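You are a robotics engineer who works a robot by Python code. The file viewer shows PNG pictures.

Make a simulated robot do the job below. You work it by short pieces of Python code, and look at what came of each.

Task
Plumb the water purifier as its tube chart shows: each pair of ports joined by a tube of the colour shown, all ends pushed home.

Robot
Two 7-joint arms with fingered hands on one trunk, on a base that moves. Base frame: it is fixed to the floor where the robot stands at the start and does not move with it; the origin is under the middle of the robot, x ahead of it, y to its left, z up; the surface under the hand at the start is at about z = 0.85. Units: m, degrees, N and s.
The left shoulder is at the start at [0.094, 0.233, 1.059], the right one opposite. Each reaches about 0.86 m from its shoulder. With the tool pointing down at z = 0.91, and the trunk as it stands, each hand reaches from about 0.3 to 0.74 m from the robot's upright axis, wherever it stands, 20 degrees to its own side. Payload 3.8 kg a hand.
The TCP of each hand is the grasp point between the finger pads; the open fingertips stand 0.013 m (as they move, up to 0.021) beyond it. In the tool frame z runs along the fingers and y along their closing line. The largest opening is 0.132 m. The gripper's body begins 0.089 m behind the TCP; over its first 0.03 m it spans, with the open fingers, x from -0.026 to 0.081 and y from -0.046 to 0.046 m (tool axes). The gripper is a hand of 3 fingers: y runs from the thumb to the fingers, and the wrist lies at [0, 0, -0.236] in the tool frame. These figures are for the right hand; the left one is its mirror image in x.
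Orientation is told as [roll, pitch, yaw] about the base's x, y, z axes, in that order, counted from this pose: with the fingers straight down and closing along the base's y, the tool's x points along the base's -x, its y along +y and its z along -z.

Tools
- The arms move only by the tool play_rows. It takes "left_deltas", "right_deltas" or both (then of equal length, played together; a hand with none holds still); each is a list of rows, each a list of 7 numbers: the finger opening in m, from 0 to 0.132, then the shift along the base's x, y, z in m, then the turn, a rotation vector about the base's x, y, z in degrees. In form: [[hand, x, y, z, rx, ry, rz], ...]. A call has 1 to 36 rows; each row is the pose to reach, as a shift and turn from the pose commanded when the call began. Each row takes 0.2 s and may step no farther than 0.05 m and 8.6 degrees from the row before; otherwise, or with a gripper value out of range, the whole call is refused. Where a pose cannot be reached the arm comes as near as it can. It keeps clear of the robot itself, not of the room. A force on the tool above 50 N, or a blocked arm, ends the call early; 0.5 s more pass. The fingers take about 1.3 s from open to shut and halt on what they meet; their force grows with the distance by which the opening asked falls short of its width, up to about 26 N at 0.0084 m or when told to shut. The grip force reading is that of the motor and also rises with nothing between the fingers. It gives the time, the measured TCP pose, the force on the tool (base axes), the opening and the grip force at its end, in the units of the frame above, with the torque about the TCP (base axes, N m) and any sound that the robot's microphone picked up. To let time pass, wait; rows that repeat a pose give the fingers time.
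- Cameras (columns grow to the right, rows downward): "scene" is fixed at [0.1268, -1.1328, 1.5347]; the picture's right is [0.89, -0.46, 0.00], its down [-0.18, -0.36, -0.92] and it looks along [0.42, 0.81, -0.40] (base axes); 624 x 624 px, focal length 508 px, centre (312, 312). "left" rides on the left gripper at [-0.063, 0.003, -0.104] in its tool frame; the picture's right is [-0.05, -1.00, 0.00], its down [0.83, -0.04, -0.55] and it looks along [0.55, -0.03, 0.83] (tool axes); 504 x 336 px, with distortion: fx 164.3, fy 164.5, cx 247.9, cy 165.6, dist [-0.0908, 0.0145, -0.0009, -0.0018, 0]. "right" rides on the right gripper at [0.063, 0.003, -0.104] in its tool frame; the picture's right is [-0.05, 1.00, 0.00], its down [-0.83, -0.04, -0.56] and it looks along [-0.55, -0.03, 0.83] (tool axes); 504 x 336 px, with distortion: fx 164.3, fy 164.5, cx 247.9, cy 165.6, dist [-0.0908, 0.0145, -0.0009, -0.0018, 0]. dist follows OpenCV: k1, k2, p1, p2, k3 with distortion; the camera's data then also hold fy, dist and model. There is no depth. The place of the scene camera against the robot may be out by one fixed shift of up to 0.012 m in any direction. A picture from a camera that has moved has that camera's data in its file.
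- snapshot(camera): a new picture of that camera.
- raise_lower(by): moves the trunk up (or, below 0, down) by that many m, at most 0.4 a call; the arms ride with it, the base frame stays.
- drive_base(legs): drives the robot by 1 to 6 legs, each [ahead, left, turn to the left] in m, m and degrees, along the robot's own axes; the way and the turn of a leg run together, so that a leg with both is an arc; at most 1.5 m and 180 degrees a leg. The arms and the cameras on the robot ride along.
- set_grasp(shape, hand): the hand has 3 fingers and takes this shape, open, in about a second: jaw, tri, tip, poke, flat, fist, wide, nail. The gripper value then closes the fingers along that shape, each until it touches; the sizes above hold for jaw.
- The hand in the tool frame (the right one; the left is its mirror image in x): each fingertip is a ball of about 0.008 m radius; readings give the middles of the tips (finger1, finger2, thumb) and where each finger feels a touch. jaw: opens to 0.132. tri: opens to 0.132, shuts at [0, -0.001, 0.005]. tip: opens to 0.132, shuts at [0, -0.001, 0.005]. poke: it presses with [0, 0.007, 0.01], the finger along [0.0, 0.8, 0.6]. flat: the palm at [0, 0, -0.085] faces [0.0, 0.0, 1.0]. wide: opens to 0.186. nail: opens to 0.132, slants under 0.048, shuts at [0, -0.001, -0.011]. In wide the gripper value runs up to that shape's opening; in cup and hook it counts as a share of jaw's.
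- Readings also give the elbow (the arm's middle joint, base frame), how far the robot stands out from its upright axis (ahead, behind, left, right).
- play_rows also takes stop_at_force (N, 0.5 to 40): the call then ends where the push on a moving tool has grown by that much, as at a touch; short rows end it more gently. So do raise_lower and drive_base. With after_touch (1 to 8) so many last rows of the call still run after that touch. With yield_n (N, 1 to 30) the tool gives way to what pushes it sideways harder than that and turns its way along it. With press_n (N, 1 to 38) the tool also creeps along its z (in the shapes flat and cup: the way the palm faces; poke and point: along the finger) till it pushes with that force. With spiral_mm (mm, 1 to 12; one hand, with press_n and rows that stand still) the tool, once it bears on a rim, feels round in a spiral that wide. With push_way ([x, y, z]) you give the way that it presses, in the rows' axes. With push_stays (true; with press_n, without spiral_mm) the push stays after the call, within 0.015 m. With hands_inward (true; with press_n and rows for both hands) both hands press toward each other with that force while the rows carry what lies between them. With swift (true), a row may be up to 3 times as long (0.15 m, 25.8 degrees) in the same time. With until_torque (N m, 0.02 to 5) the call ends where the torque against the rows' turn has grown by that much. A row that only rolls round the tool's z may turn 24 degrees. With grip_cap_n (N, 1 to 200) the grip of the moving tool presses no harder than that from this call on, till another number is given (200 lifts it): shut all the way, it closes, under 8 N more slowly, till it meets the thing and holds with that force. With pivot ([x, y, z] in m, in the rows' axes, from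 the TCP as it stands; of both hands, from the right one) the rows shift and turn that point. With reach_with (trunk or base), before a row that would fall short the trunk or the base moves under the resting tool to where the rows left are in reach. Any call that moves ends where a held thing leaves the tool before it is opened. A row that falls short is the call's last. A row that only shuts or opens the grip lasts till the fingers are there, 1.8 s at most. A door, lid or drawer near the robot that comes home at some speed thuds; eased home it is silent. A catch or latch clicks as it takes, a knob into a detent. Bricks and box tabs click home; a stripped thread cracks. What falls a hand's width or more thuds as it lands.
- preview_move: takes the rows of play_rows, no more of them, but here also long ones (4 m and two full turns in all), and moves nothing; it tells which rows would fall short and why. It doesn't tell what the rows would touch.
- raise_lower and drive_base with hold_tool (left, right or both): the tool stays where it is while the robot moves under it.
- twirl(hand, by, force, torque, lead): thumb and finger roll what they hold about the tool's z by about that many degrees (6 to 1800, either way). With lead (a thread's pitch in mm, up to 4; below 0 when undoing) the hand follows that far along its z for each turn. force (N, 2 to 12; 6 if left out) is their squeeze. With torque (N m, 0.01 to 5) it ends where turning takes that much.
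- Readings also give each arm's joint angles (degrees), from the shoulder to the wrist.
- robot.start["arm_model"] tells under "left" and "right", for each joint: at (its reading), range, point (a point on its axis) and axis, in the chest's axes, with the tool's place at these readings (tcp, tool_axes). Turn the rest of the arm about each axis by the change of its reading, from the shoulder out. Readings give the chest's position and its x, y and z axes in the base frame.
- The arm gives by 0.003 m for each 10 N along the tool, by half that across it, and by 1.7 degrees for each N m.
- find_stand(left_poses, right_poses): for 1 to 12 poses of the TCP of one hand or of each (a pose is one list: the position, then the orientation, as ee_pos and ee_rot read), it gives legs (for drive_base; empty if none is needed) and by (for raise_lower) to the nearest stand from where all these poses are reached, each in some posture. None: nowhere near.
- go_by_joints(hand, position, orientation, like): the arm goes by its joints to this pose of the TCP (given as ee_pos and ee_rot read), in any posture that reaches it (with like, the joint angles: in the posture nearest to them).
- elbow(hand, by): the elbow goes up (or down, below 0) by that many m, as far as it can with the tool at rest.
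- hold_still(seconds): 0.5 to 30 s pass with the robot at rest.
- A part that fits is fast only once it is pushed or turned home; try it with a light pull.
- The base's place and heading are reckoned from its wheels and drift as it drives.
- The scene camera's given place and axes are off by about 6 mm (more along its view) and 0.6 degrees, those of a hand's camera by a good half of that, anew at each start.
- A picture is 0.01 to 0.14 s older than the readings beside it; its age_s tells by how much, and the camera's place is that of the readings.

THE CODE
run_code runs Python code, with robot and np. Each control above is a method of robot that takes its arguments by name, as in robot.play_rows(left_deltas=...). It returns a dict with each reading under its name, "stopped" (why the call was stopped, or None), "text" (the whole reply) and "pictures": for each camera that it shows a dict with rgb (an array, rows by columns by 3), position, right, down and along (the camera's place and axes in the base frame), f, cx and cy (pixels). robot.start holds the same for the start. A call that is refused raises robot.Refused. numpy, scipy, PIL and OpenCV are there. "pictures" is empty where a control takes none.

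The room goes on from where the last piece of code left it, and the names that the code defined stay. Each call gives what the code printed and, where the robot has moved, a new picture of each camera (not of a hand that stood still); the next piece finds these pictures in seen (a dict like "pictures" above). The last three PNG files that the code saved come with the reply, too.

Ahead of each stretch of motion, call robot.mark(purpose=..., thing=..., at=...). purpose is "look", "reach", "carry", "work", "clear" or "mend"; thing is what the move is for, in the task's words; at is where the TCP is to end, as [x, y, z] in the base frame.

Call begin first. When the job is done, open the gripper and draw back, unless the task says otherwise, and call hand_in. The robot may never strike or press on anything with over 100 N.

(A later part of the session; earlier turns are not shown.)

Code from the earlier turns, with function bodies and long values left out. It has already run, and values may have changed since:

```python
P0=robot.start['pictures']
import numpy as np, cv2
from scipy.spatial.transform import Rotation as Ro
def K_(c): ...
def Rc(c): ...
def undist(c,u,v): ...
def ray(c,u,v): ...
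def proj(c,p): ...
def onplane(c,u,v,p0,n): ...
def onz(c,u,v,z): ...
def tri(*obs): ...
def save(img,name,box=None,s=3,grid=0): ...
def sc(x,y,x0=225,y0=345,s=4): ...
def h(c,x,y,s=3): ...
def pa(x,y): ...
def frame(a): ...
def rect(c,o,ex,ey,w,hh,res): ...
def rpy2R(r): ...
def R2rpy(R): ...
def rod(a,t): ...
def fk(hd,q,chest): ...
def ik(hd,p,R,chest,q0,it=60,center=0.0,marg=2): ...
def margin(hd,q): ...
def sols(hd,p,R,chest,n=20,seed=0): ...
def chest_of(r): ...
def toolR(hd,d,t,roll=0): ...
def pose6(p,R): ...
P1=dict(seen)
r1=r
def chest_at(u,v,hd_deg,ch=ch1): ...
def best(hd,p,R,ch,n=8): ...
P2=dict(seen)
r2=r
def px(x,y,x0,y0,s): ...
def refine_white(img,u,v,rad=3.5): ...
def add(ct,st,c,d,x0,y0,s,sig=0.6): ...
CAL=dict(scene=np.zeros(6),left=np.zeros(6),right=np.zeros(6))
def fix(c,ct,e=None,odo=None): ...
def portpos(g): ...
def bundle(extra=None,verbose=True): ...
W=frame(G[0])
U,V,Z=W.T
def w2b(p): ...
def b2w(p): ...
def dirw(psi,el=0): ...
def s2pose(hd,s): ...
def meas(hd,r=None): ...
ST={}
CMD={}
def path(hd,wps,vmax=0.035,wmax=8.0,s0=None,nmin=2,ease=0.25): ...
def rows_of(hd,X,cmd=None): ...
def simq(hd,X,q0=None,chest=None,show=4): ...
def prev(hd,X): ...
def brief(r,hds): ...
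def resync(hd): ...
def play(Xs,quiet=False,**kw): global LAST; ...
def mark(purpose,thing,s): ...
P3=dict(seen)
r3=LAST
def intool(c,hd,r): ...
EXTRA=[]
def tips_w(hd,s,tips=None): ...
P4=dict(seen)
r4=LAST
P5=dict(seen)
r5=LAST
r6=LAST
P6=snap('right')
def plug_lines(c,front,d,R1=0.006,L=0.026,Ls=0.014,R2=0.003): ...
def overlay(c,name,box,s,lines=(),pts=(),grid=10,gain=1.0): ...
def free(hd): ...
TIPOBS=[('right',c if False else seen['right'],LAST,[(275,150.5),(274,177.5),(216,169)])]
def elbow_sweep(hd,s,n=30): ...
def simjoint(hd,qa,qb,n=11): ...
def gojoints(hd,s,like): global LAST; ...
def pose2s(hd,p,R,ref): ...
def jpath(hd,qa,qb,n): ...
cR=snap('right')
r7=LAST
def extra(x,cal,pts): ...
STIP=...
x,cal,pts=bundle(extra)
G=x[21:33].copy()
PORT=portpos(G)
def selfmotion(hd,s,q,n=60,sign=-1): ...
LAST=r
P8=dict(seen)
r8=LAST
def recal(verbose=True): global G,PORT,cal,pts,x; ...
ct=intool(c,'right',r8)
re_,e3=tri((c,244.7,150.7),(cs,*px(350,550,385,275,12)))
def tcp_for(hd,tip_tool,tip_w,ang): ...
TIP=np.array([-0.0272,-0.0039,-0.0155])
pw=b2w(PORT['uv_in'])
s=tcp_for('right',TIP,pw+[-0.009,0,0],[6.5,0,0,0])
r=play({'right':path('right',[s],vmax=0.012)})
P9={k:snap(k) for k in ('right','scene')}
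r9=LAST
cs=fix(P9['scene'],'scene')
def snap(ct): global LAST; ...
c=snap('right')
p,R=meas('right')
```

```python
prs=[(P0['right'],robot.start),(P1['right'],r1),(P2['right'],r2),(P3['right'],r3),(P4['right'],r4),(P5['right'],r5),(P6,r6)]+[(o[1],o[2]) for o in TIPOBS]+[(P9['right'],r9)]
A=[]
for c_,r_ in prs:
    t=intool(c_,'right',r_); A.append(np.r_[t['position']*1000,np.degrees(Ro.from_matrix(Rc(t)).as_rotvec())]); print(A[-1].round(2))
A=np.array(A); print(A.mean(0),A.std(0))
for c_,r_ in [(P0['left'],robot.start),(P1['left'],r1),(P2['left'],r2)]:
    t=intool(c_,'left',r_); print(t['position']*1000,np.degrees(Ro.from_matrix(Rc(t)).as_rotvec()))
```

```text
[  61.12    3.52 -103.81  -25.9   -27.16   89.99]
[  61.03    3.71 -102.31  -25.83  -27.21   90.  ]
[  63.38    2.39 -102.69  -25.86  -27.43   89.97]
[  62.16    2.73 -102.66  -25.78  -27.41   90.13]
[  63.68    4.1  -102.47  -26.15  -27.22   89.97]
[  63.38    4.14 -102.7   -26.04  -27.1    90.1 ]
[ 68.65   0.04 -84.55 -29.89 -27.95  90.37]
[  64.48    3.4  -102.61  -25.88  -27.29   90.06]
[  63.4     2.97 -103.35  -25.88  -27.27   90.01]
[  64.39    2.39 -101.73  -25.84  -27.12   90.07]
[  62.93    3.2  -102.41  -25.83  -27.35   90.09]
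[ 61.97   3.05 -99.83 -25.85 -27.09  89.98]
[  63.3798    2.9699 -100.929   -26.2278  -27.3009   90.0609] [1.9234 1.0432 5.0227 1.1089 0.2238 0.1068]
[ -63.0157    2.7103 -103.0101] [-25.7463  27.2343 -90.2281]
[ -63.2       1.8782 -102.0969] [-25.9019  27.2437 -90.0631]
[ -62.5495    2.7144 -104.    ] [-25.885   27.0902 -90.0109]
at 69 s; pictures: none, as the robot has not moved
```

```python
MS={'right':[a for i,a in enumerate(A) if i!=6],'left':[]}
def rawmount(c,hd,r):
    p=np.array(r[hd+'_ee_pos'],float); R=rpy2R(r[hd+'_ee_rot'])
    return np.r_[R.T@(c['position']-p)*1000,np.degrees(Ro.from_matrix(R.T@Rc(c)).as_rotvec())]
for c_,r_ in [(P0['left'],robot.start),(P1['left'],r1),(P2['left'],r2)]: MS['left'].append(rawmount(c_,'left',r_))
MOUNT={'right':np.mean(MS['right'],0),'left':np.array([-63.0,2.9,-102.8,-25.87,27.24,-90.05])}
def campose(hd,c):
    m=MOUNT[hd]; Rm=Ro.from_rotvec(np.radians(m[3:])).as_matrix(); Rcam=Ro.from_matrix(Rc(c)).as_matrix()
    R=Rcam@Rm.T; return np.array(c['position'])-R@m[:3]/1000,R
def toolcam(hd,c,e=None):
    p,R=campose(hd,c); c=fix(c,hd,e); o=dict(c); o['position']=R.T@(c['position']-p)
    for k in ('right','down','along'): o[k]=R.T@c[k]
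    return o
CUR={}
def snap(ct):
    global LAST
    r=robot.snapshot(camera=ct); LAST=r; c=r['pictures'][ct]; CUR[ct]=c
    if ct!='scene':
        m=rawmount(c,ct,r)
        if np.abs(m-MS[ct][-1]).max()>1e-3: MS[ct].append(m)
    return c
def meas(hd,r=None):
    if r is not None: return np.array(r[hd+'_ee_pos'],float),rpy2R(r[hd+'_ee_rot'])
    return campose(hd,snap(hd))
def brief(r,hds):
    for hd in hds:
        p,R=meas(hd); pc,Rcm=CMD[hd]
        print(hd,'t',r['clock'],'uvz',b2w(p),'err mm',(b2w(p-pc)*1000).round(1),'deg',np.degrees(W.T@Ro.from_matrix(R@Rcm.T).as_rotvec()).round(1),'F',b2w(r[hd+'_contact_force']).round(1),'Fm',b2w(r[hd+'_mean force']).round(1) if hd+'_mean force' in r else '','M',b2w(r[hd+'_moment']).round(2),'w',r[hd+'_gripper_width'],'gf',r[hd+'_finger_force'],'q',np.round(r[hd+'_joint angles']).astype(int).tolist())
        if r.get(hd+'_touch'): print('   tips',r[hd+'_fingertips'],'touch',r[hd+'_touch'])
    ex=[l for l in r['text'].split('\n') if not l.startswith(('left_','right_','clock','trunk travel','robot x','stands out','chest ')) and 'joints allow' not in l]
    if ex or r['stopped']: print('  >>',' / '.join(ex) if ex else r['stopped'])
STIP=[(o[0],{id(r7):cR,id(r8):P8['right']}[id(o[1])],o[1],o[2],o[3],o[4]) for o in STIP]
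def extra(x,cal,pts):
    o=[]
    for ct,c,k,off,u,v,sg in EXTRA:
        o+=list((proj(fix(c,ct,cal[ct]),pts[k]+off)-[u,v])/sg)
    for ct,c,r,ps in TIPOBS:
        cc=toolcam(ct,c,cal[ct]); o+=list(((proj(cc,r[ct+'_fingertips'])-np.array(ps))/1.5).ravel())
    for c,chand,r,hd,i,uv in STIP:
        p,R=campose(hd,chand); o+=list((proj(fix(c,'scene',cal['scene']),p+R@np.array(r[hd+'_fingertips'][i]))-uv)/1.0)
    return o
add('right',2,P9['right'],dict(uv_in=(441,570)),205,160,12,0.25)
recal(); print(np.array(extra(x,cal,pts)).round(1)); print(MOUNT)
ct=toolcam('right',P9['right'])
for nm,uv,z in [('tip',(242.0,199.3),-0.0155),('front',(243.0,185.5),-0.0115),('rear',(244.7,150.7),-0.003)]:
    print(nm,onplane(ct,*uv,[0,0,z],[0,0,1]))
brief(LAST,['right']); print(b2w(PORT['uv_in']))
```

```text
scene [ -7.8924   1.9082 -11.9402] [-0.1998 -0.485  -0.7112]
left [-0.451  -2.028   1.5249] [-0.0847  0.1397  0.2143]
right [ 1.3162  0.6965 -2.5615] [-0.1265  0.427   0.1839]
odo [-3.4946  4.2518] -0.07749925579067592 table 0.8502455265897686
grid -15.601190059229527 [ 0.7782  0.098   0.0905  0.9684  1.1488  1.0436 -0.0122  1.2476 -0.1986 -0.4183  1.2284]
rms 0.7362347722622823
   scene 2 drain [0.4676 1.1789]
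   right 1 feed [-1.6929 -0.4842]
   right 1 drain [-1.3587 -0.7417]
[ 0.9 -0.3  0.9 -0.2 -0.4  0.9 -0.3  0.7 -0.2 -0.5 -0.8  1.4 -1.3  0.4  0.4 -0.8 -0.7  0.2  0.3 -0.7  1.1 -0.8 -1.4  0.2 -0.1 -0.   0.6 -0.4 -1.4  0.2 -0.4
 -0.1  1.   0.3 -1.3  1.   0.2 -0.9  0.3 -0.3]
{'right': array([  62.9008,    3.236 , -102.4177,  -25.8948,  -27.2424,   90.033 ]), 'left': array([ -63.  ,    2.9 , -102.8 ,  -25.87,   27.24,  -90.05])}
tip [-0.0268 -0.0037 -0.0155]
front [-0.0165 -0.0023 -0.0115]
rear [ 0.0082  0.0004 -0.003 ]
Traceback (most recent call last):
  File "code51", line 28, in brief
    p,R=meas(hd); pc,Rcm=CMD[hd]
        ~~~~^^^^
  File "code51", line 25, in meas
    return campose(hd,snap(hd))
                      ~~~~^^^^
  File "code51", line 20, in snap
    m=rawmount(c,ct,r)
  File "code51", line 4, in rawmount
    p=np.array(r[hd+'_ee_pos'],float); R=rpy2R(r[hd+'_ee_rot'])
               ~^^^^^^^^^^^^^^
KeyError: 'right_ee_pos'
at 69 s; pictures: none, as the robot has not moved
```

```python
LAST=r9
def snap(ct):
    c=robot.snapshot(camera=ct)['pictures'][ct]; CUR[ct]=c
    if ct!='scene':
        m=rawmount(c,ct,LAST)
        if np.abs(m-MS[ct][-1]).max()>1e-3: MS[ct].append(m)
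    return c
brief(LAST,['right']); free('right')
TIP=np.array([-0.0268,-0.0037,-0.0155]); pw=b2w(PORT['uv_in'])
s=tcp_for('right',TIP,pw+[0.004,0,0],[6.5,0,0,0]); s0=s.copy(); s0[0]=ST['right'][0]+0.002
mark('work','blue tube end into UV LAMP IN',s)
r=play({'right':path('right',[s0,s],vmax=0.0015)},stop_at_force=4)
p,R=meas('right'); print('tip-port mm',(b2w(p+R@TIP)-pw)*1000)
c=fix(CUR['right'],'right'); overlay(c,'a.png',(205,140,285,230),12,[],proj(c,[PORT['uv_in'],p+R@TIP]),gain=1.3)
```

```text
right t 68.7 uvz [ 0.7426 -0.4166  1.213 ] err mm [ 0.2  0.4 -0.3] deg [-0.2 -0.1 -0.2] F [-0.6  0.3  0.1] Fm  M [ 0.02 -0.01 -0.05] w 0.0041 gf 17.7 q [120, 56, -82, 54, 108, -110, -70]
   tips [[0.0116, 0.0123, -0.01], [-0.0127, 0.009, -0.0097], [-0.0001, -0.0128, -0.0107]] touch [[0.0064, 0.0059, -0.0026], [-0.0097, 0.0033, -0.0089], [-0.0019, -0.0075, -0.0053]]
right t 71.5 uvz [ 0.7525 -0.4172  1.2138] err mm [-3.  -0.2  0.9] deg [ 0.2  0.1 -0.1] F [-1.3  1.2  0. ] Fm  M [-0.   -0.06 -0.03] w 0.0039 gf 18.3 q [120, 54, -82, 49, 107, -110, -73]
   tips [[0.0116, 0.0123, -0.01], [-0.0127, 0.009, -0.0097], [-0.0002, -0.0115, -0.0117]] touch [[0.0084, 0.0059, -0.0027], [-0.0103, 0.005, -0.0086], [-0.0024, -0.0073, -0.0058]]
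  >> stopped in row 10 (right hand): the force on the tool changed by as much as was asked; the commanded pose now lies on the row's line, as far along as the tool got
tip-port mm [ 1.0298 -0.3366  0.8321]
at 72 s; pictures: scene, right, a.png
```

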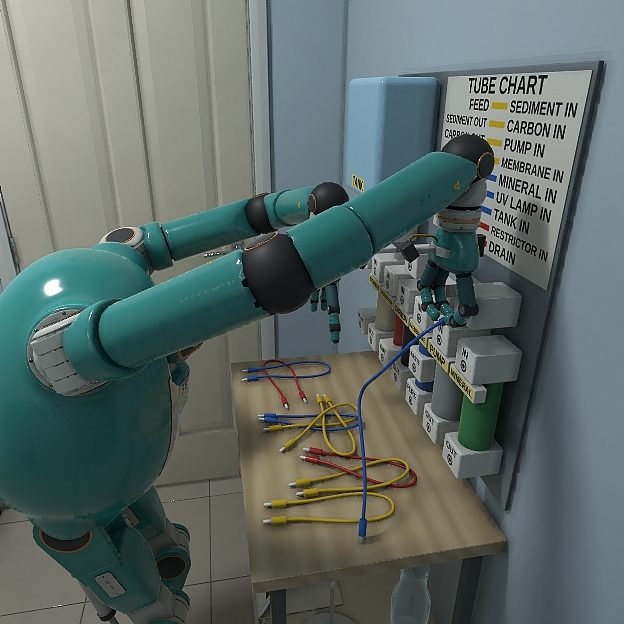

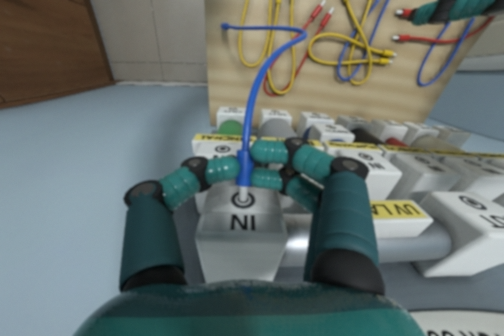

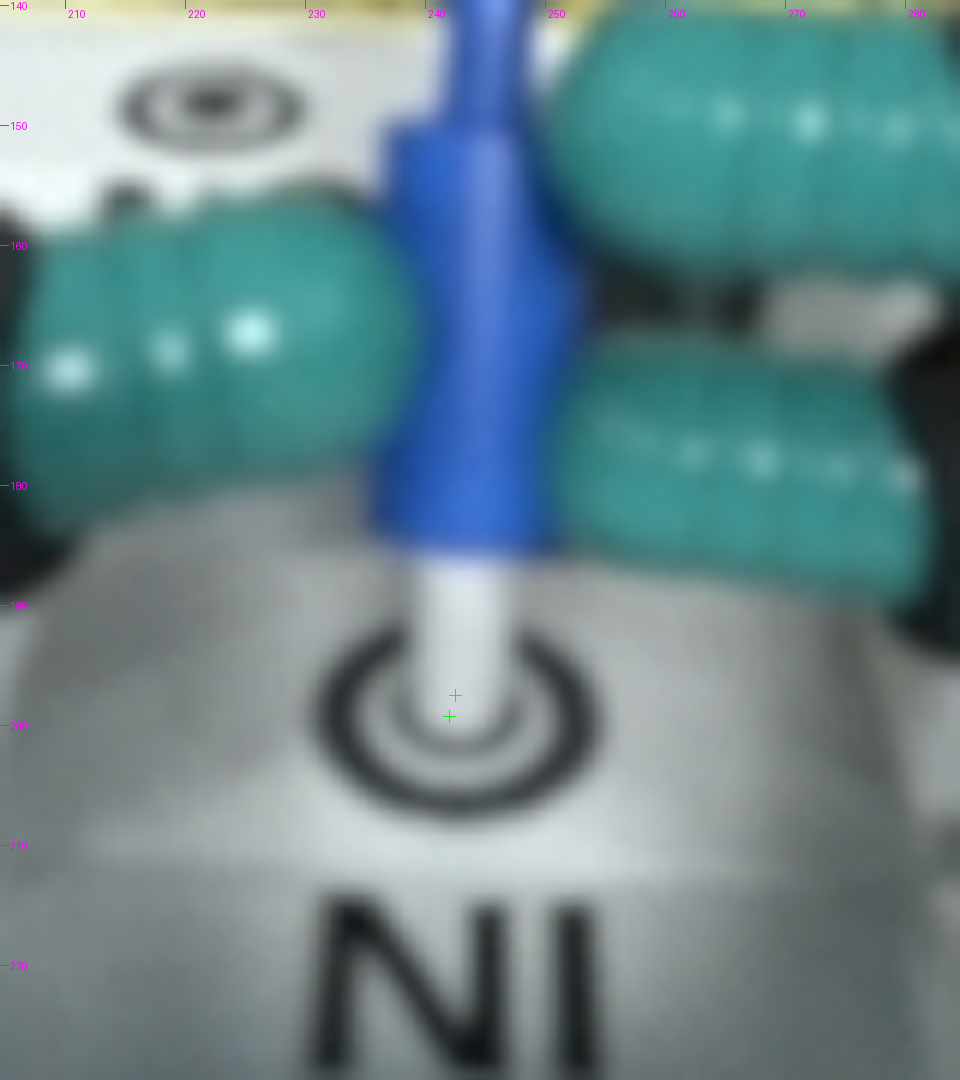

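```python
def pushU(): return [float(t) for t in U]
s=ST['right'].copy(); X=[]
for i in range(1,11):
    t=s.copy(); t[2]+=0.0008*i; X.append(t)
X+=[X[-1]]*2
r=play({'right':X},press_n=4,push_way=pushU(),grip_cap_n=12)
p,R=meas('right'); print('tip-port mm',(b2w(p+R@TIP)-pw)*1000)
c=fix(CUR['right'],'right'); overlay(c,'a.png',(205,140,285,230),12,[],proj(c,[PORT['uv_in'],p+R@TIP]),gain=1.3)
cs=fix(snap('scene'),'scene'); overlay(cs,'b.png',(415,275,495,345),12,[],proj(cs,[PORT['uv_in'],p+R@TIP]),gain=1.3)
```

```text
right t 74.5 uvz [ 0.7542 -0.417   1.2225] err mm [1.7 0.2 0.7] deg [0.  0.3 0. ] F [-3.1  2.2 -4.3] Fm [-3.6  1.5 -3.9] M [-0.05  0.03  0.02] w 0.0011 gf 12.0 q [121, 52, -82, 45, 106, -112, -75]
   tips [[0.012, 0.0035, -0.0137], [-0.0121, 0.0119, -0.0072], [-0.0005, -0.011, -0.0121]] touch [[0.0071, 0.0042, -0.0072], [-0.0096, 0.0054, -0.0045], [-0.0053, -0.0046, -0.0036]]
tip-port mm [ 2.8001 -0.1368  9.3401]
at 75 s; pictures: scene, right, a.png, b.png
```

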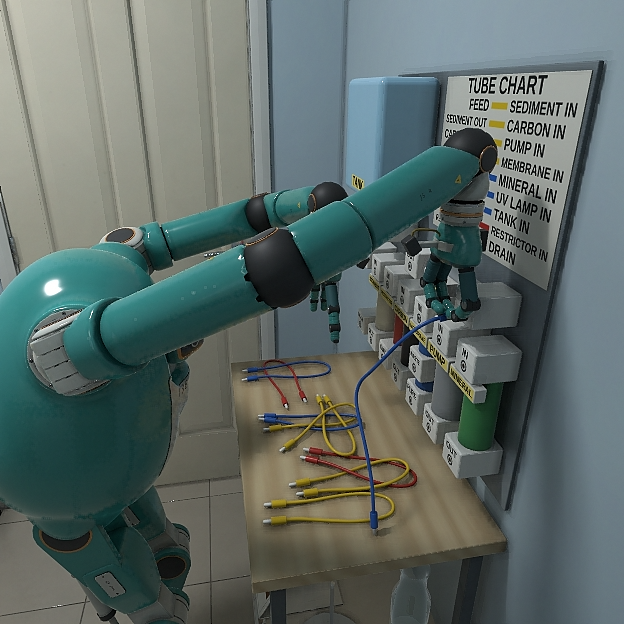

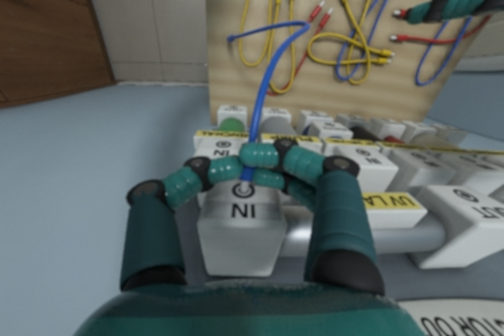

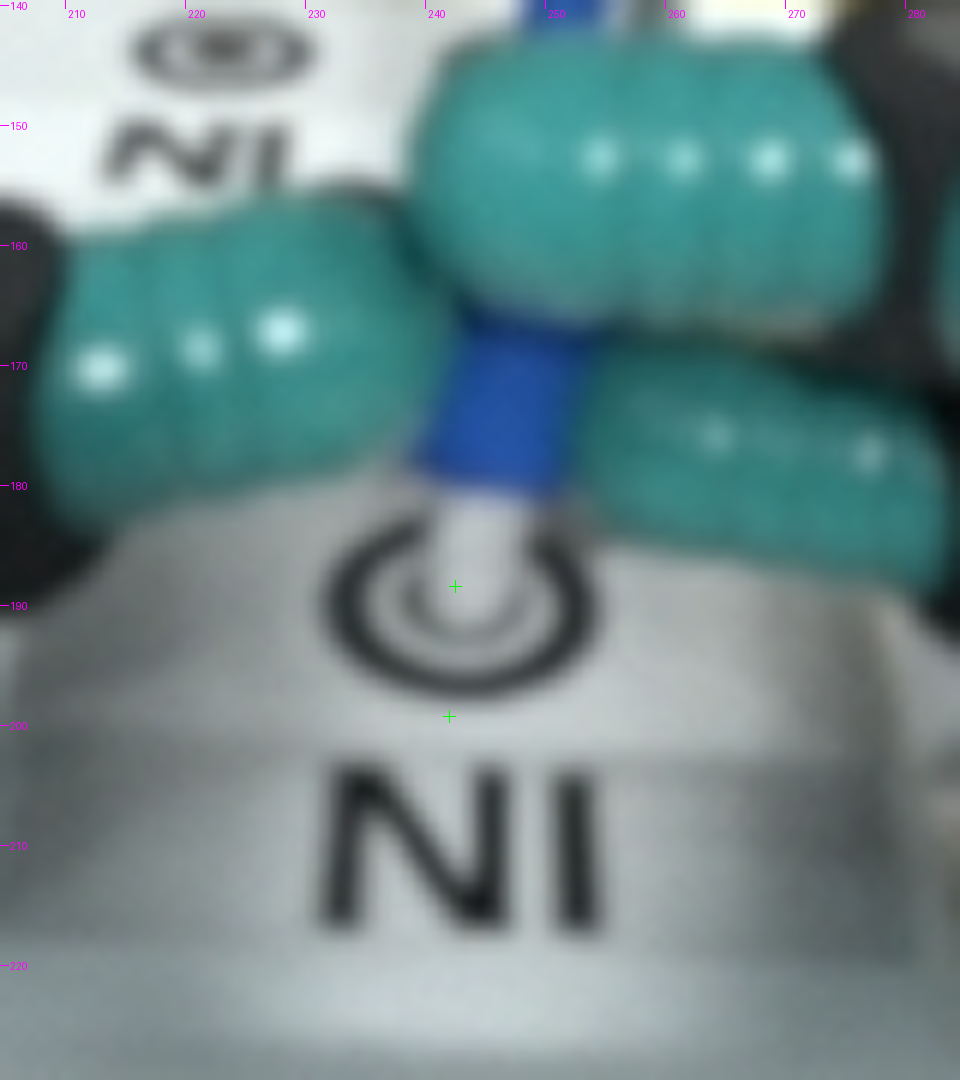

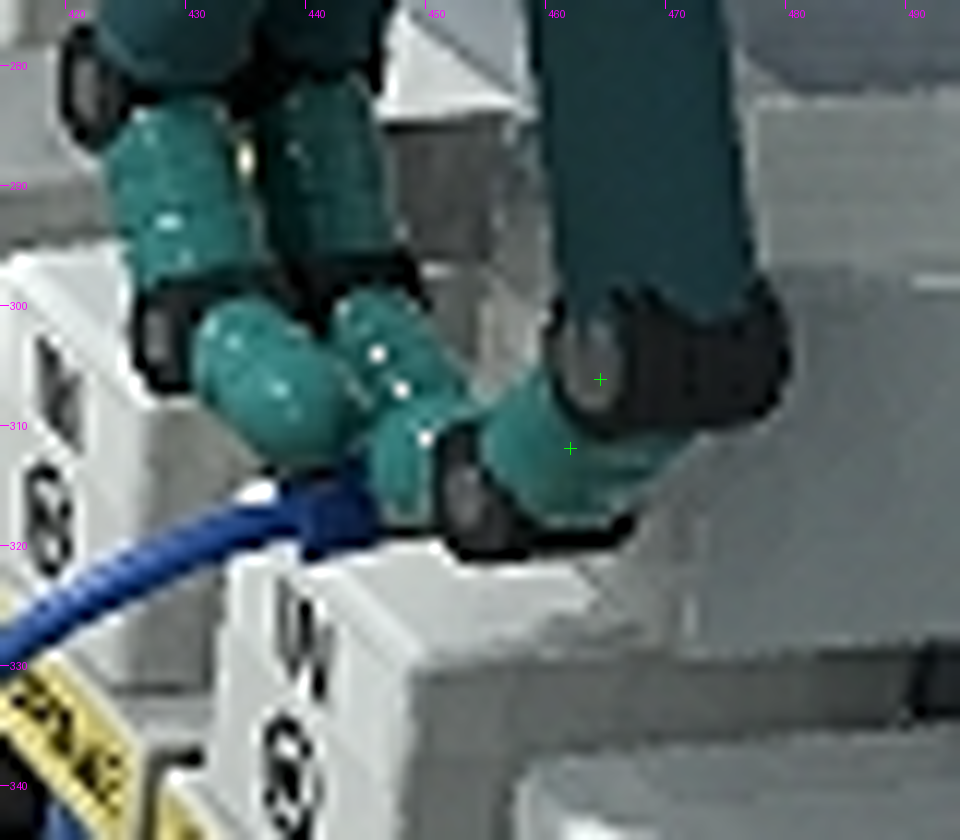

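```python
Pa=dict(right=CUR['right'],scene=CUR['scene'],left=snap('left')); ra=LAST
c=fix(Pa['right'],'right'); cs=fix(Pa['scene'],'scene'); p,R=meas('right')
hole=onplane(c,*px(466,600,205,140,12),PORT['uv_in'],U); print(b2w(hole),pw)
hole=PORT['uv_in']+(-0.0012)*U
dd=dirw(-7,11); fr=hole-dd*0.009
overlay(c,'a.png',(205,130,285,215),12,plug_lines(c,fr,dd,L=0.025,Ls=0.015),[],gain=1.3)
overlay(cs,'b.png',(415,275,495,345),12,plug_lines(cs,fr,dd,L=0.025,Ls=0.015),[],gain=1.3)
save(Pa['right']['rgb'],'c.png',(200,0,400,200),5,10)
```

```text
[ 0.7786 -0.417   1.2298] [ 0.7786 -0.4177  1.2284]
at 75 s; pictures: a.png, b.png, c.png
```

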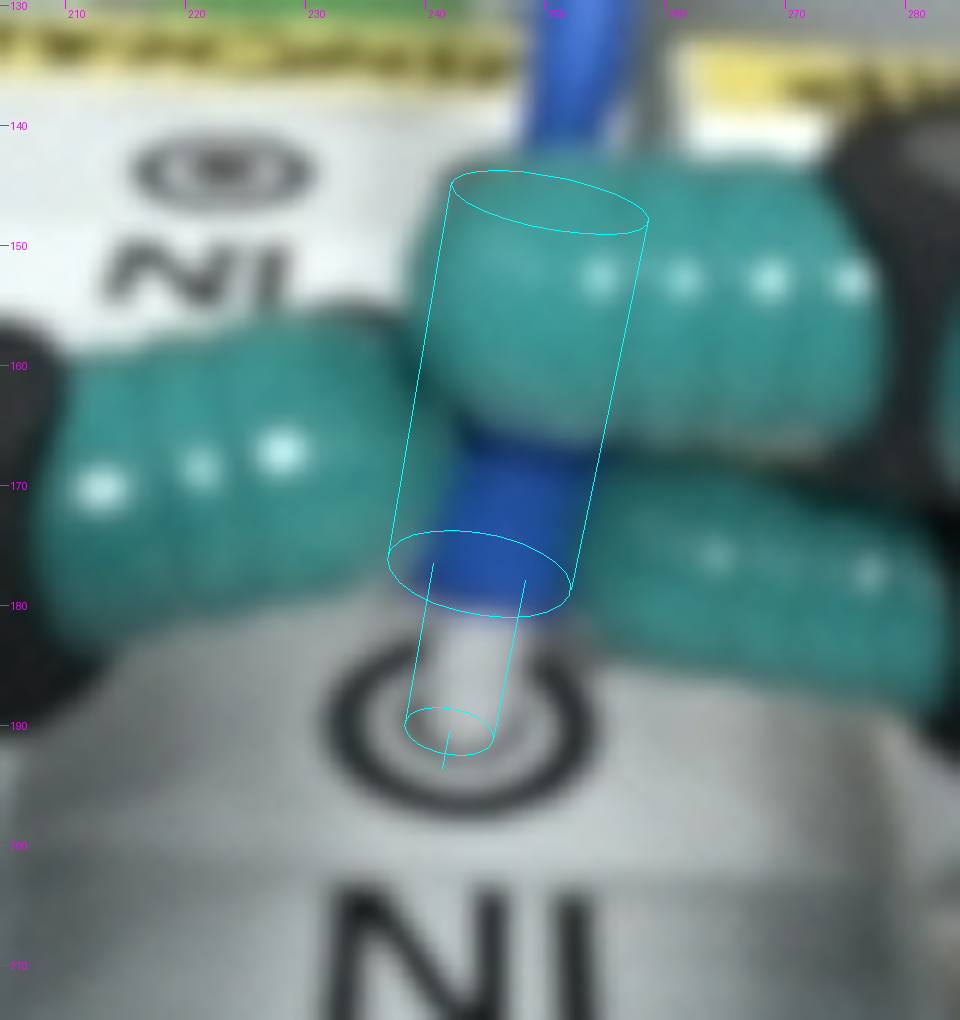

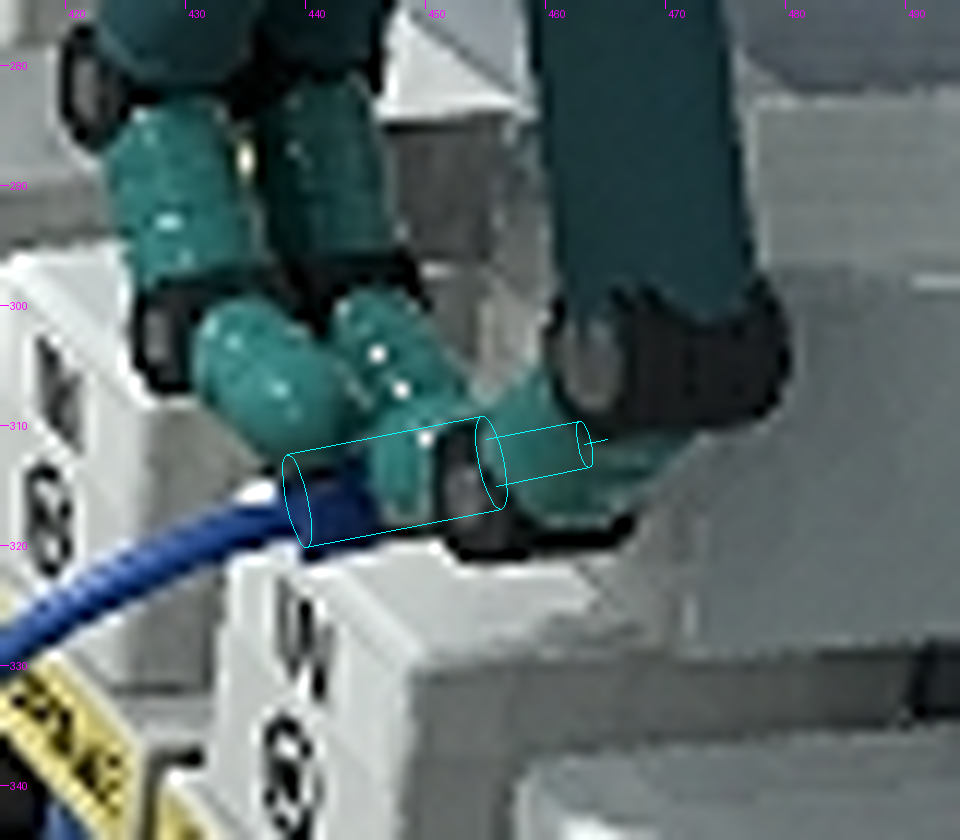

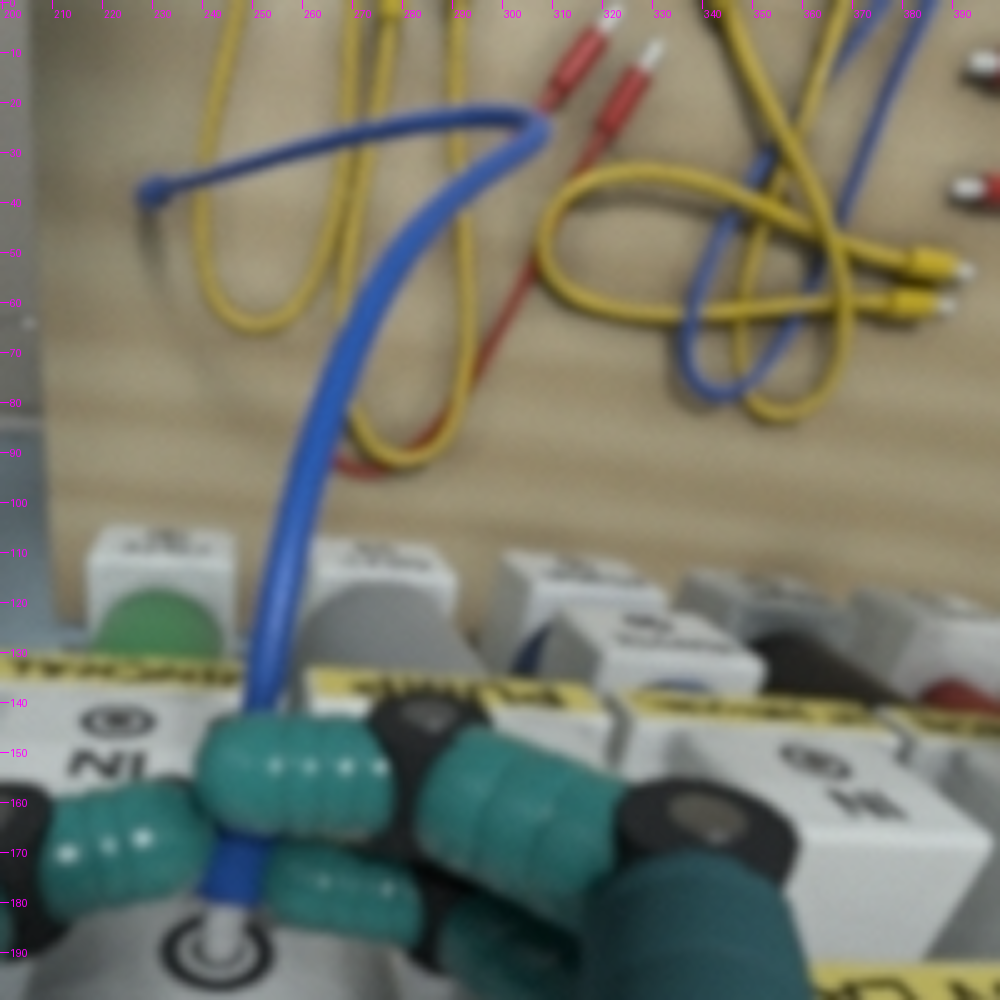

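```python
from scipy.ndimage import map_coordinates, gaussian_filter
def colormap(img,col):
    f=img.astype(float); r_,g_,b_=f[...,0],f[...,1],f[...,2]; sm=r_+g_+b_+30
    if col=='B': m=(b_-np.maximum(r_,g_))/sm*5
    elif col=='R': m=(r_-np.maximum(g_,b_))/sm*3.2-0.25
    else: m=(np.minimum(r_,g_)-b_)/sm*4-0.5
    return np.clip(m,0,1)
def along_ray(c1,uv,c2,col,dmin=0.05,dmax=0.6,near=None):
    o,d_=ray(c1,*uv); ts=np.arange(dmin,dmax,0.0005); Pn=o+ts[:,None]*d_; q=proj(c2,Pn)
    m=map_coordinates(gaussian_filter(colormap(c2['rgb'],col),0.7),[q[:,1],q[:,0]],order=1)
    m[Pn[:,2]<0.848]=0; out=[]; i=0
    while i<len(m):
        if m[i]>0.3:
            j=i
            while j<len(m) and m[j]>0.3: j+=1
            out.append((b2w(o+d_*np.average(ts[i:j],weights=m[i:j])).round(4).tolist(),round((j-i)*0.5,1))); i=j
        i+=1
    return out
for q in [(262,700),(272,620),(288,540),(308,460),(332,385),(360,315),(400,245),(450,190),(500,155),(540,130),(400,125),(300,150),(200,180),(155,190)]:
    print(q,along_ray(c,px(*q,200,0,5),cs,'B'))
print(ST['left'],LAST['left_joint angles'])
```

```text
(262, 700) [([0.7404, -0.4126, 1.2187], 8.5)]
(272, 620) [([0.7297, -0.4119, 1.215], 9.0)]
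(288, 540) [([0.7199, -0.4101, 1.2089], 8.5), ([0.7322, -0.4058, 1.1579], 17.5), ([0.7489, -0.4001, 1.0886], 22.5)]
(308, 460) [([0.7101, -0.4075, 1.201], 8.0), ([0.7257, -0.3973, 1.0969], 14.5)]
(332, 385) [([0.7006, -0.404, 1.1915], 16.0)]
(360, 315) [([0.691, -0.399, 1.1773], 15.5)]
(400, 245) [([0.6794, -0.3906, 1.1575], 18.0), ([0.6634, -0.3506, 0.9258], 24.0)]
(450, 190) [([0.6673, -0.3775, 1.1316], 20.0), ([0.6499, -0.3466, 0.989], 22.5)]
(500, 155) [([0.6562, -0.3614, 1.104], 18.0), ([0.6434, -0.34, 1.0223], 19.5), ([0.6397, -0.3338, 0.9987], 6.5), ([0.635, -0.326, 0.9687], 9.5)]
(540, 130) [([0.6437, -0.342, 1.066], 50.5), ([0.6303, -0.3199, 0.9918], 7.0), ([0.6235, -0.3088, 0.9545], 10.0)]
(400, 125) [([0.6575, -0.389, 1.1319], 18.5), ([0.6374, -0.3704, 1.0147], 31.0)]
(300, 150) [([0.6677, -0.4097, 1.1637], 16.5), ([0.6424, -0.3987, 0.9868], 18.5)]
(200, 180) [([0.6755, -0.4249, 1.1865], 13.0), ([0.6471, -0.4337, 0.9318], 28.5)]
(155, 190) [([0.6778, -0.4306, 1.194], 13.5), ([0.6461, -0.4556, 0.8779], 49.0)]
[   0.6256   -0.1616    1.1123 -179.8515    0.        0.        0.        0.132 ] [109.4, 33.3, -62.4, 84.8, -78.3, 104.2, -12.2]
at 75 s; pictures: none, as the robot has not moved
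```

```python
free('left')
Gp=np.array([0.679,-0.390,1.157]); ang=[-36,56,0,-30]
sg=tcp_for('left',[0,0,-0.006],Gp,ang); sg[7]=0.04
sp=tcp_for('left',[0,0,0.04],Gp,ang); sp[7]=0.04; print(sg,sp)
X=path('left',[[0.62,-0.22,1.14,-110,22,0,-12,0.08],sp]); print(len(X)); simq('left',np.vstack([X,sg])); prev('left',np.vstack([X,sg]))
```

```text
[  0   0   1 -36  56   0 -30   0] [  0   0   1 -36  56   0 -30   0]
32
0 [115.  35. -70.  83. -72. 100. -11.] 0.0 elb [0.53 0.11 1.3 ]
4 [125.  28. -87.  66. -52.  96.   5.] 0.0 elb [0.51 0.06 1.34]
8 [125.  29. -89.  62. -39.  92.  29.] 0.0 elb [0.51 0.07 1.33]
12 [119.  49. -85.  95. -38.  65.  61.] 0.0 elb [0.5  0.18 1.33]
16 [121.  72. -89. 141. -59.  31. 101.] 0.0001 elb [0.43 0.29 1.34]
17 [ 60.  14.  -9. 142. -90. 113. 128.] 0.0214 elb [0.48 0.11 0.99]
18 [ 60.  14.  -9. 142. -87. 113. 131.] 0.0545 elb [0.48 0.11 0.99]
19 [ 61.  14.  -9. 142. -84. 113. 133.] 0.0869 elb [0.49 0.11 0.99]
20 [ 61.  14.  -9. 142. -81. 113. 136.] 0.1188 elb [0.49 0.11 1.  ]
21 [ 63.  14. -10. 142. -78. 113. 140.] 0.1503 elb [0.49 0.1  1.  ]
22 [ 69.  12. -13. 142. -76. 113. 149.] 0.1812 elb [0.51 0.08 1.03]
23 [ 87.   5. -22. 142. -77. 113. 170.] 0.2083 elb [0.53 0.01 1.12]
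24 [168.  52. -51. 142. -33.  54. 170.] 0.2172 elb [0.3  0.16 1.51]
25 [134. 135.  60. 142.  41.  54. 170.] 0.1092 elb [0.08 0.38 1.2 ]
26 [168. 141.  35. 142.  54.  63. 170.] 0.0791 elb [0.13 0.38 1.12]
27 [168. 139.  33. 142.  54.  62. 170.] 0.0525 elb [0.13 0.39 1.13]
28 [168. 137.  33. 142.  55.  60. 170.] 0.0319 elb [0.14 0.39 1.14]
29 [168. 137.  32. 140.  56.  60. 170.] 0.0302 elb [0.14 0.39 1.14]
30 [168. 142.  29. 134.  56.  67. 170.] 0.0343 elb [0.13 0.38 1.12]
31 [168. 144.  28. 131.  56.  70. 170.] 0.0357 elb [0.12 0.38 1.11]
32 [168. 144.  28. 131.  56.  70. 170.] 0.0357 elb [0.12 0.38 1.11]
left hand would fall short: row 17, 18, 19, 20, 21, 22, 23, 24, 25, 26, 27, 28, 29, 30, 31, 32, 33 (row 17: the arm would meet the robot's body; short by 0.02 m and 2.0 degrees; another posture of the arm reaches the last pose; with reach_with the robot looks for a place from which the rows are in reach)
left fingertips at the last pose, as now bent (base frame): [[-0.074, -0.016, 1.008], [-0.065, -0.027, 1.028], [0.07, 0.011, 0.976]]
at 75 s; pictures: scene
```

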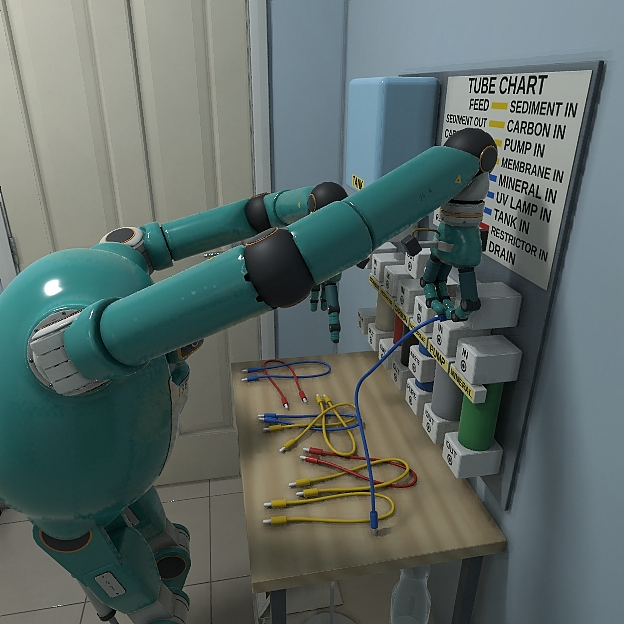

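```python
def tcp_for(hd,tip_tool,tip_w,ang,grip=0.0):
    s=np.r_[0.,0.,0.,np.array(ang,float),grip]; R=s2pose(hd,s)[1]; s[:3]=np.array(tip_w,float)-b2w(R@np.array(tip_tool,float)); return s
sg=tcp_for('left',[0,0,-0.006],Gp,ang,0.04); sp=tcp_for('left',[0,0,0.035],Gp,ang,0.04); print(sg,sp)
X=path('left',[[0.62,-0.23,1.15,-110,22,0,-12,0.08],sp]); print(len(X)); simq('left',np.vstack([X,sg])); prev('left',np.vstack([X,sg]))
```

```text
[  0.6807  -0.395    1.1541 -36.      56.       0.     -30.       0.04  ] [  0.669   -0.3611   1.1739 -36.      56.       0.     -30.       0.04  ]
21
0 [114.  35. -70.  84. -72. 100. -11.] 0.0 elb [0.53 0.11 1.3 ]
4 [125.  31. -86.  70. -53.  96.   6.] 0.0 elb [0.51 0.07 1.34]
8 [126.  29. -89.  62. -40.  93.  27.] 0.0 elb [0.51 0.06 1.34]
12 [122.  34. -85.  69. -35.  77.  52.] 0.0 elb [0.52 0.1  1.33]
16 [119.  40. -84.  85. -43.  46.  79.] 0.0 elb [0.52 0.13 1.32]
20 [ 133.   36. -105.   95.  -58.    8.  114.] 0.0001 elb [0.49 0.1  1.38]
21 [ 131.   29. -105.   88.  -57.    8.  113.] 0.0001 elb [0.5  0.06 1.36]
every row is in reach
left fingertips at the last pose, as now bent (base frame): [[0.475, -0.58, 1.162], [0.484, -0.591, 1.182], [0.619, -0.553, 1.131]]
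at 75 s; pictures: scene
```

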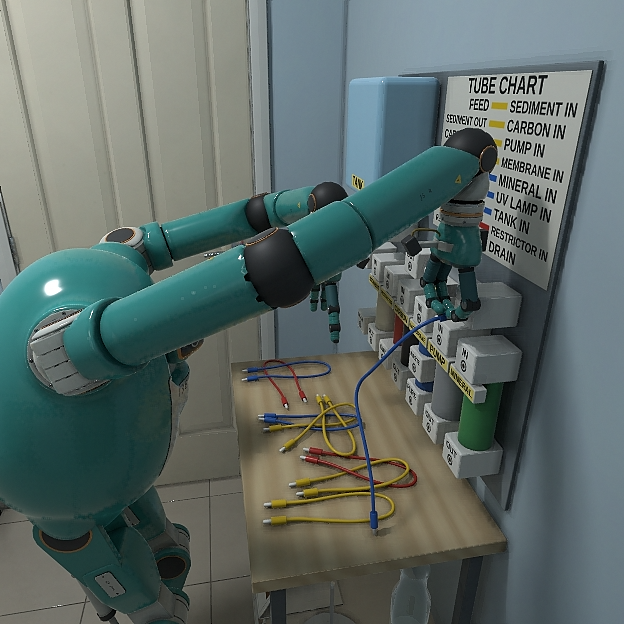

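```python
mark('mend','blue tube',sp)
r=robot.set_grasp(shape='nail',hand='left'); LAST=r
X=path('left',[[0.62,-0.23,1.15,-110,22,0,-12,0.07],sp])
r=play({'left':X}); brief(r,['right']); free('left')
cl=fix(CUR['left'],'left'); p,R=meas('left'); print(r['left_fingertips'])
curve=np.array([w2b(q) for q in [(0.7404,-0.4126,1.2187),(0.7297,-0.4119,1.215),(0.7199,-0.4101,1.2089),(0.7101,-0.4075,1.201),(0.7006,-0.404,1.1915),(0.691,-0.399,1.1773),(0.6794,-0.3906,1.1575),(0.6673,-0.3775,1.1316),(0.6562,-0.3614,1.104)]])
overlay(cl,'a.png',(130,70,370,290),5,[proj(cl,curve)],proj(cl,[p+R@np.array(t) for t in r['left_fingertips']]+[PORT['uv_in'],PORT['min_in'],PORT['pump_in']]),gain=1.2)
```

```text
left t 80.2 uvz [ 0.6683 -0.3624  1.1744] err mm [-0.7 -1.4  0.5] deg [-0.1  0.1  0. ] F [-0.4  0.2  0. ] Fm  M [0.   0.02 0.  ] w 0.0405 gf 0.0 q [122, 38, -90, 95, -85, 20, 131]
right t 80.2 uvz [ 0.7544 -0.4167  1.2226] err mm [0.2 0.3 0.2] deg [0. 0. 0.] F [-2.3  1.  -2.5] Fm  M [-0.01  0.07  0.02] w 0.0 gf 11.7 q [121, 52, -82, 45, 106, -112, -75]
   tips [[0.0123, 0.005, -0.0131], [-0.0123, 0.0116, -0.0081], [-0.0004, -0.0108, -0.0115]] touch [[0.0063, 0.003, -0.0048], [-0.0071, 0.0066, -0.0028], [-0.0053, -0.0061, -0.002]]
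[[-0.0122, 0.0279, -0.0103], [0.0127, 0.0277, -0.0099], [0.0002, -0.0299, -0.012]]
at 80 s; pictures: scene, left, a.png
```

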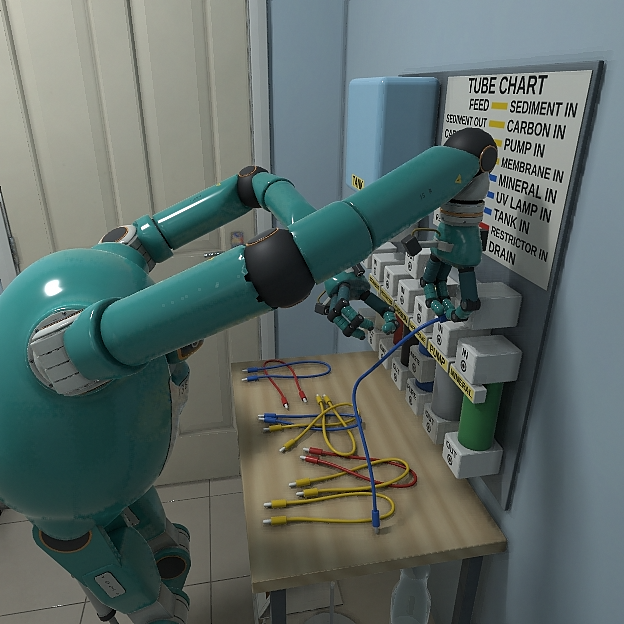

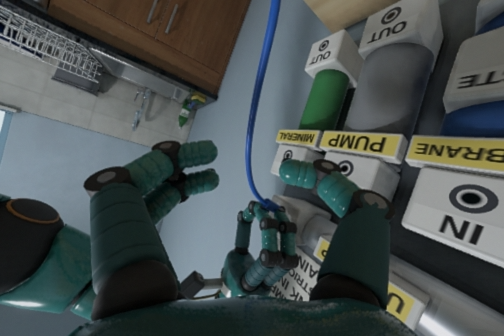

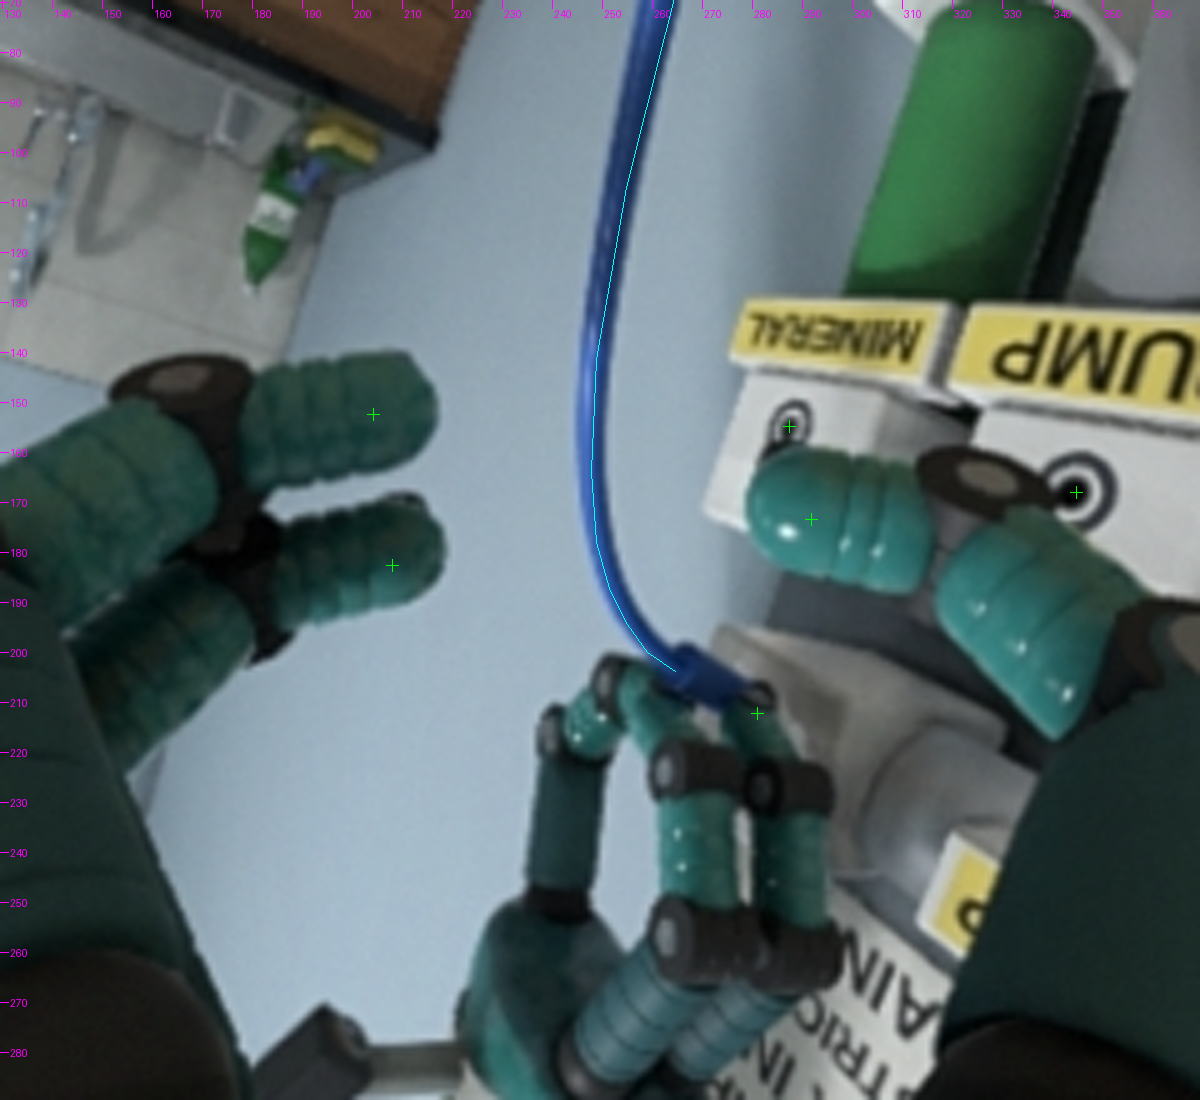

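```python
sg=tcp_for('left',[0,0,-0.0075],Gp+[-0.0005,0,0],ang,0.025)
mark('mend','blue tube',sg)
X=path('left',[sg],vmax=0.012); s2=sg.copy(); s2[7]=0
r=play({'left':np.vstack([X,s2,s2])},grip_cap_n=8); brief(r,['right'])
cl=fix(CUR['left'],'left'); p,R=meas('left')
overlay(cl,'a.png',(190,110,330,250),8,[proj(cl,curve)],proj(cl,[p+R@np.array(t) for t in r['left_fingertips']]+[PORT['uv_in']]),gain=1.3)
c=fix(CUR['right'],'right'); overlay(c,'b.png',(205,130,285,215),12,[],[],gain=1.3)
```

```text
left t 83.6 uvz [ 0.6805 -0.3949  1.1523] err mm [-0.2  1.3 -1.1] deg [-0.1  0.   0.1] F [-0.5  0.9 -1.1] Fm [-0.7  0.4  0.5] M [ 0.03 -0.02  0.  ] w 0.0002 gf 8.5 q [121, 31, -90, 87, -85, 19, 130]
right t 83.6 uvz [ 0.7543 -0.4167  1.2227] err mm [0.  0.3 0.2] deg [0. 0. 0.] F [-3.1  1.2 -3.2] Fm [-3.   1.9 -2.8] M [-0.01  0.05  0.07] w 0.0 gf 12.0 q [121, 52, -82, 45, 106, -112, -75]
   tips [[0.0123, 0.005, -0.0131], [-0.0123, 0.0116, -0.0081], [-0.0004, -0.0108, -0.0115]] touch [[0.0073, 0.0028, -0.0047], [-0.0072, 0.0055, -0.0027], [-0.0043, -0.0071, -0.0025]]
at 84 s; pictures: scene, left, a.png, b.png
```

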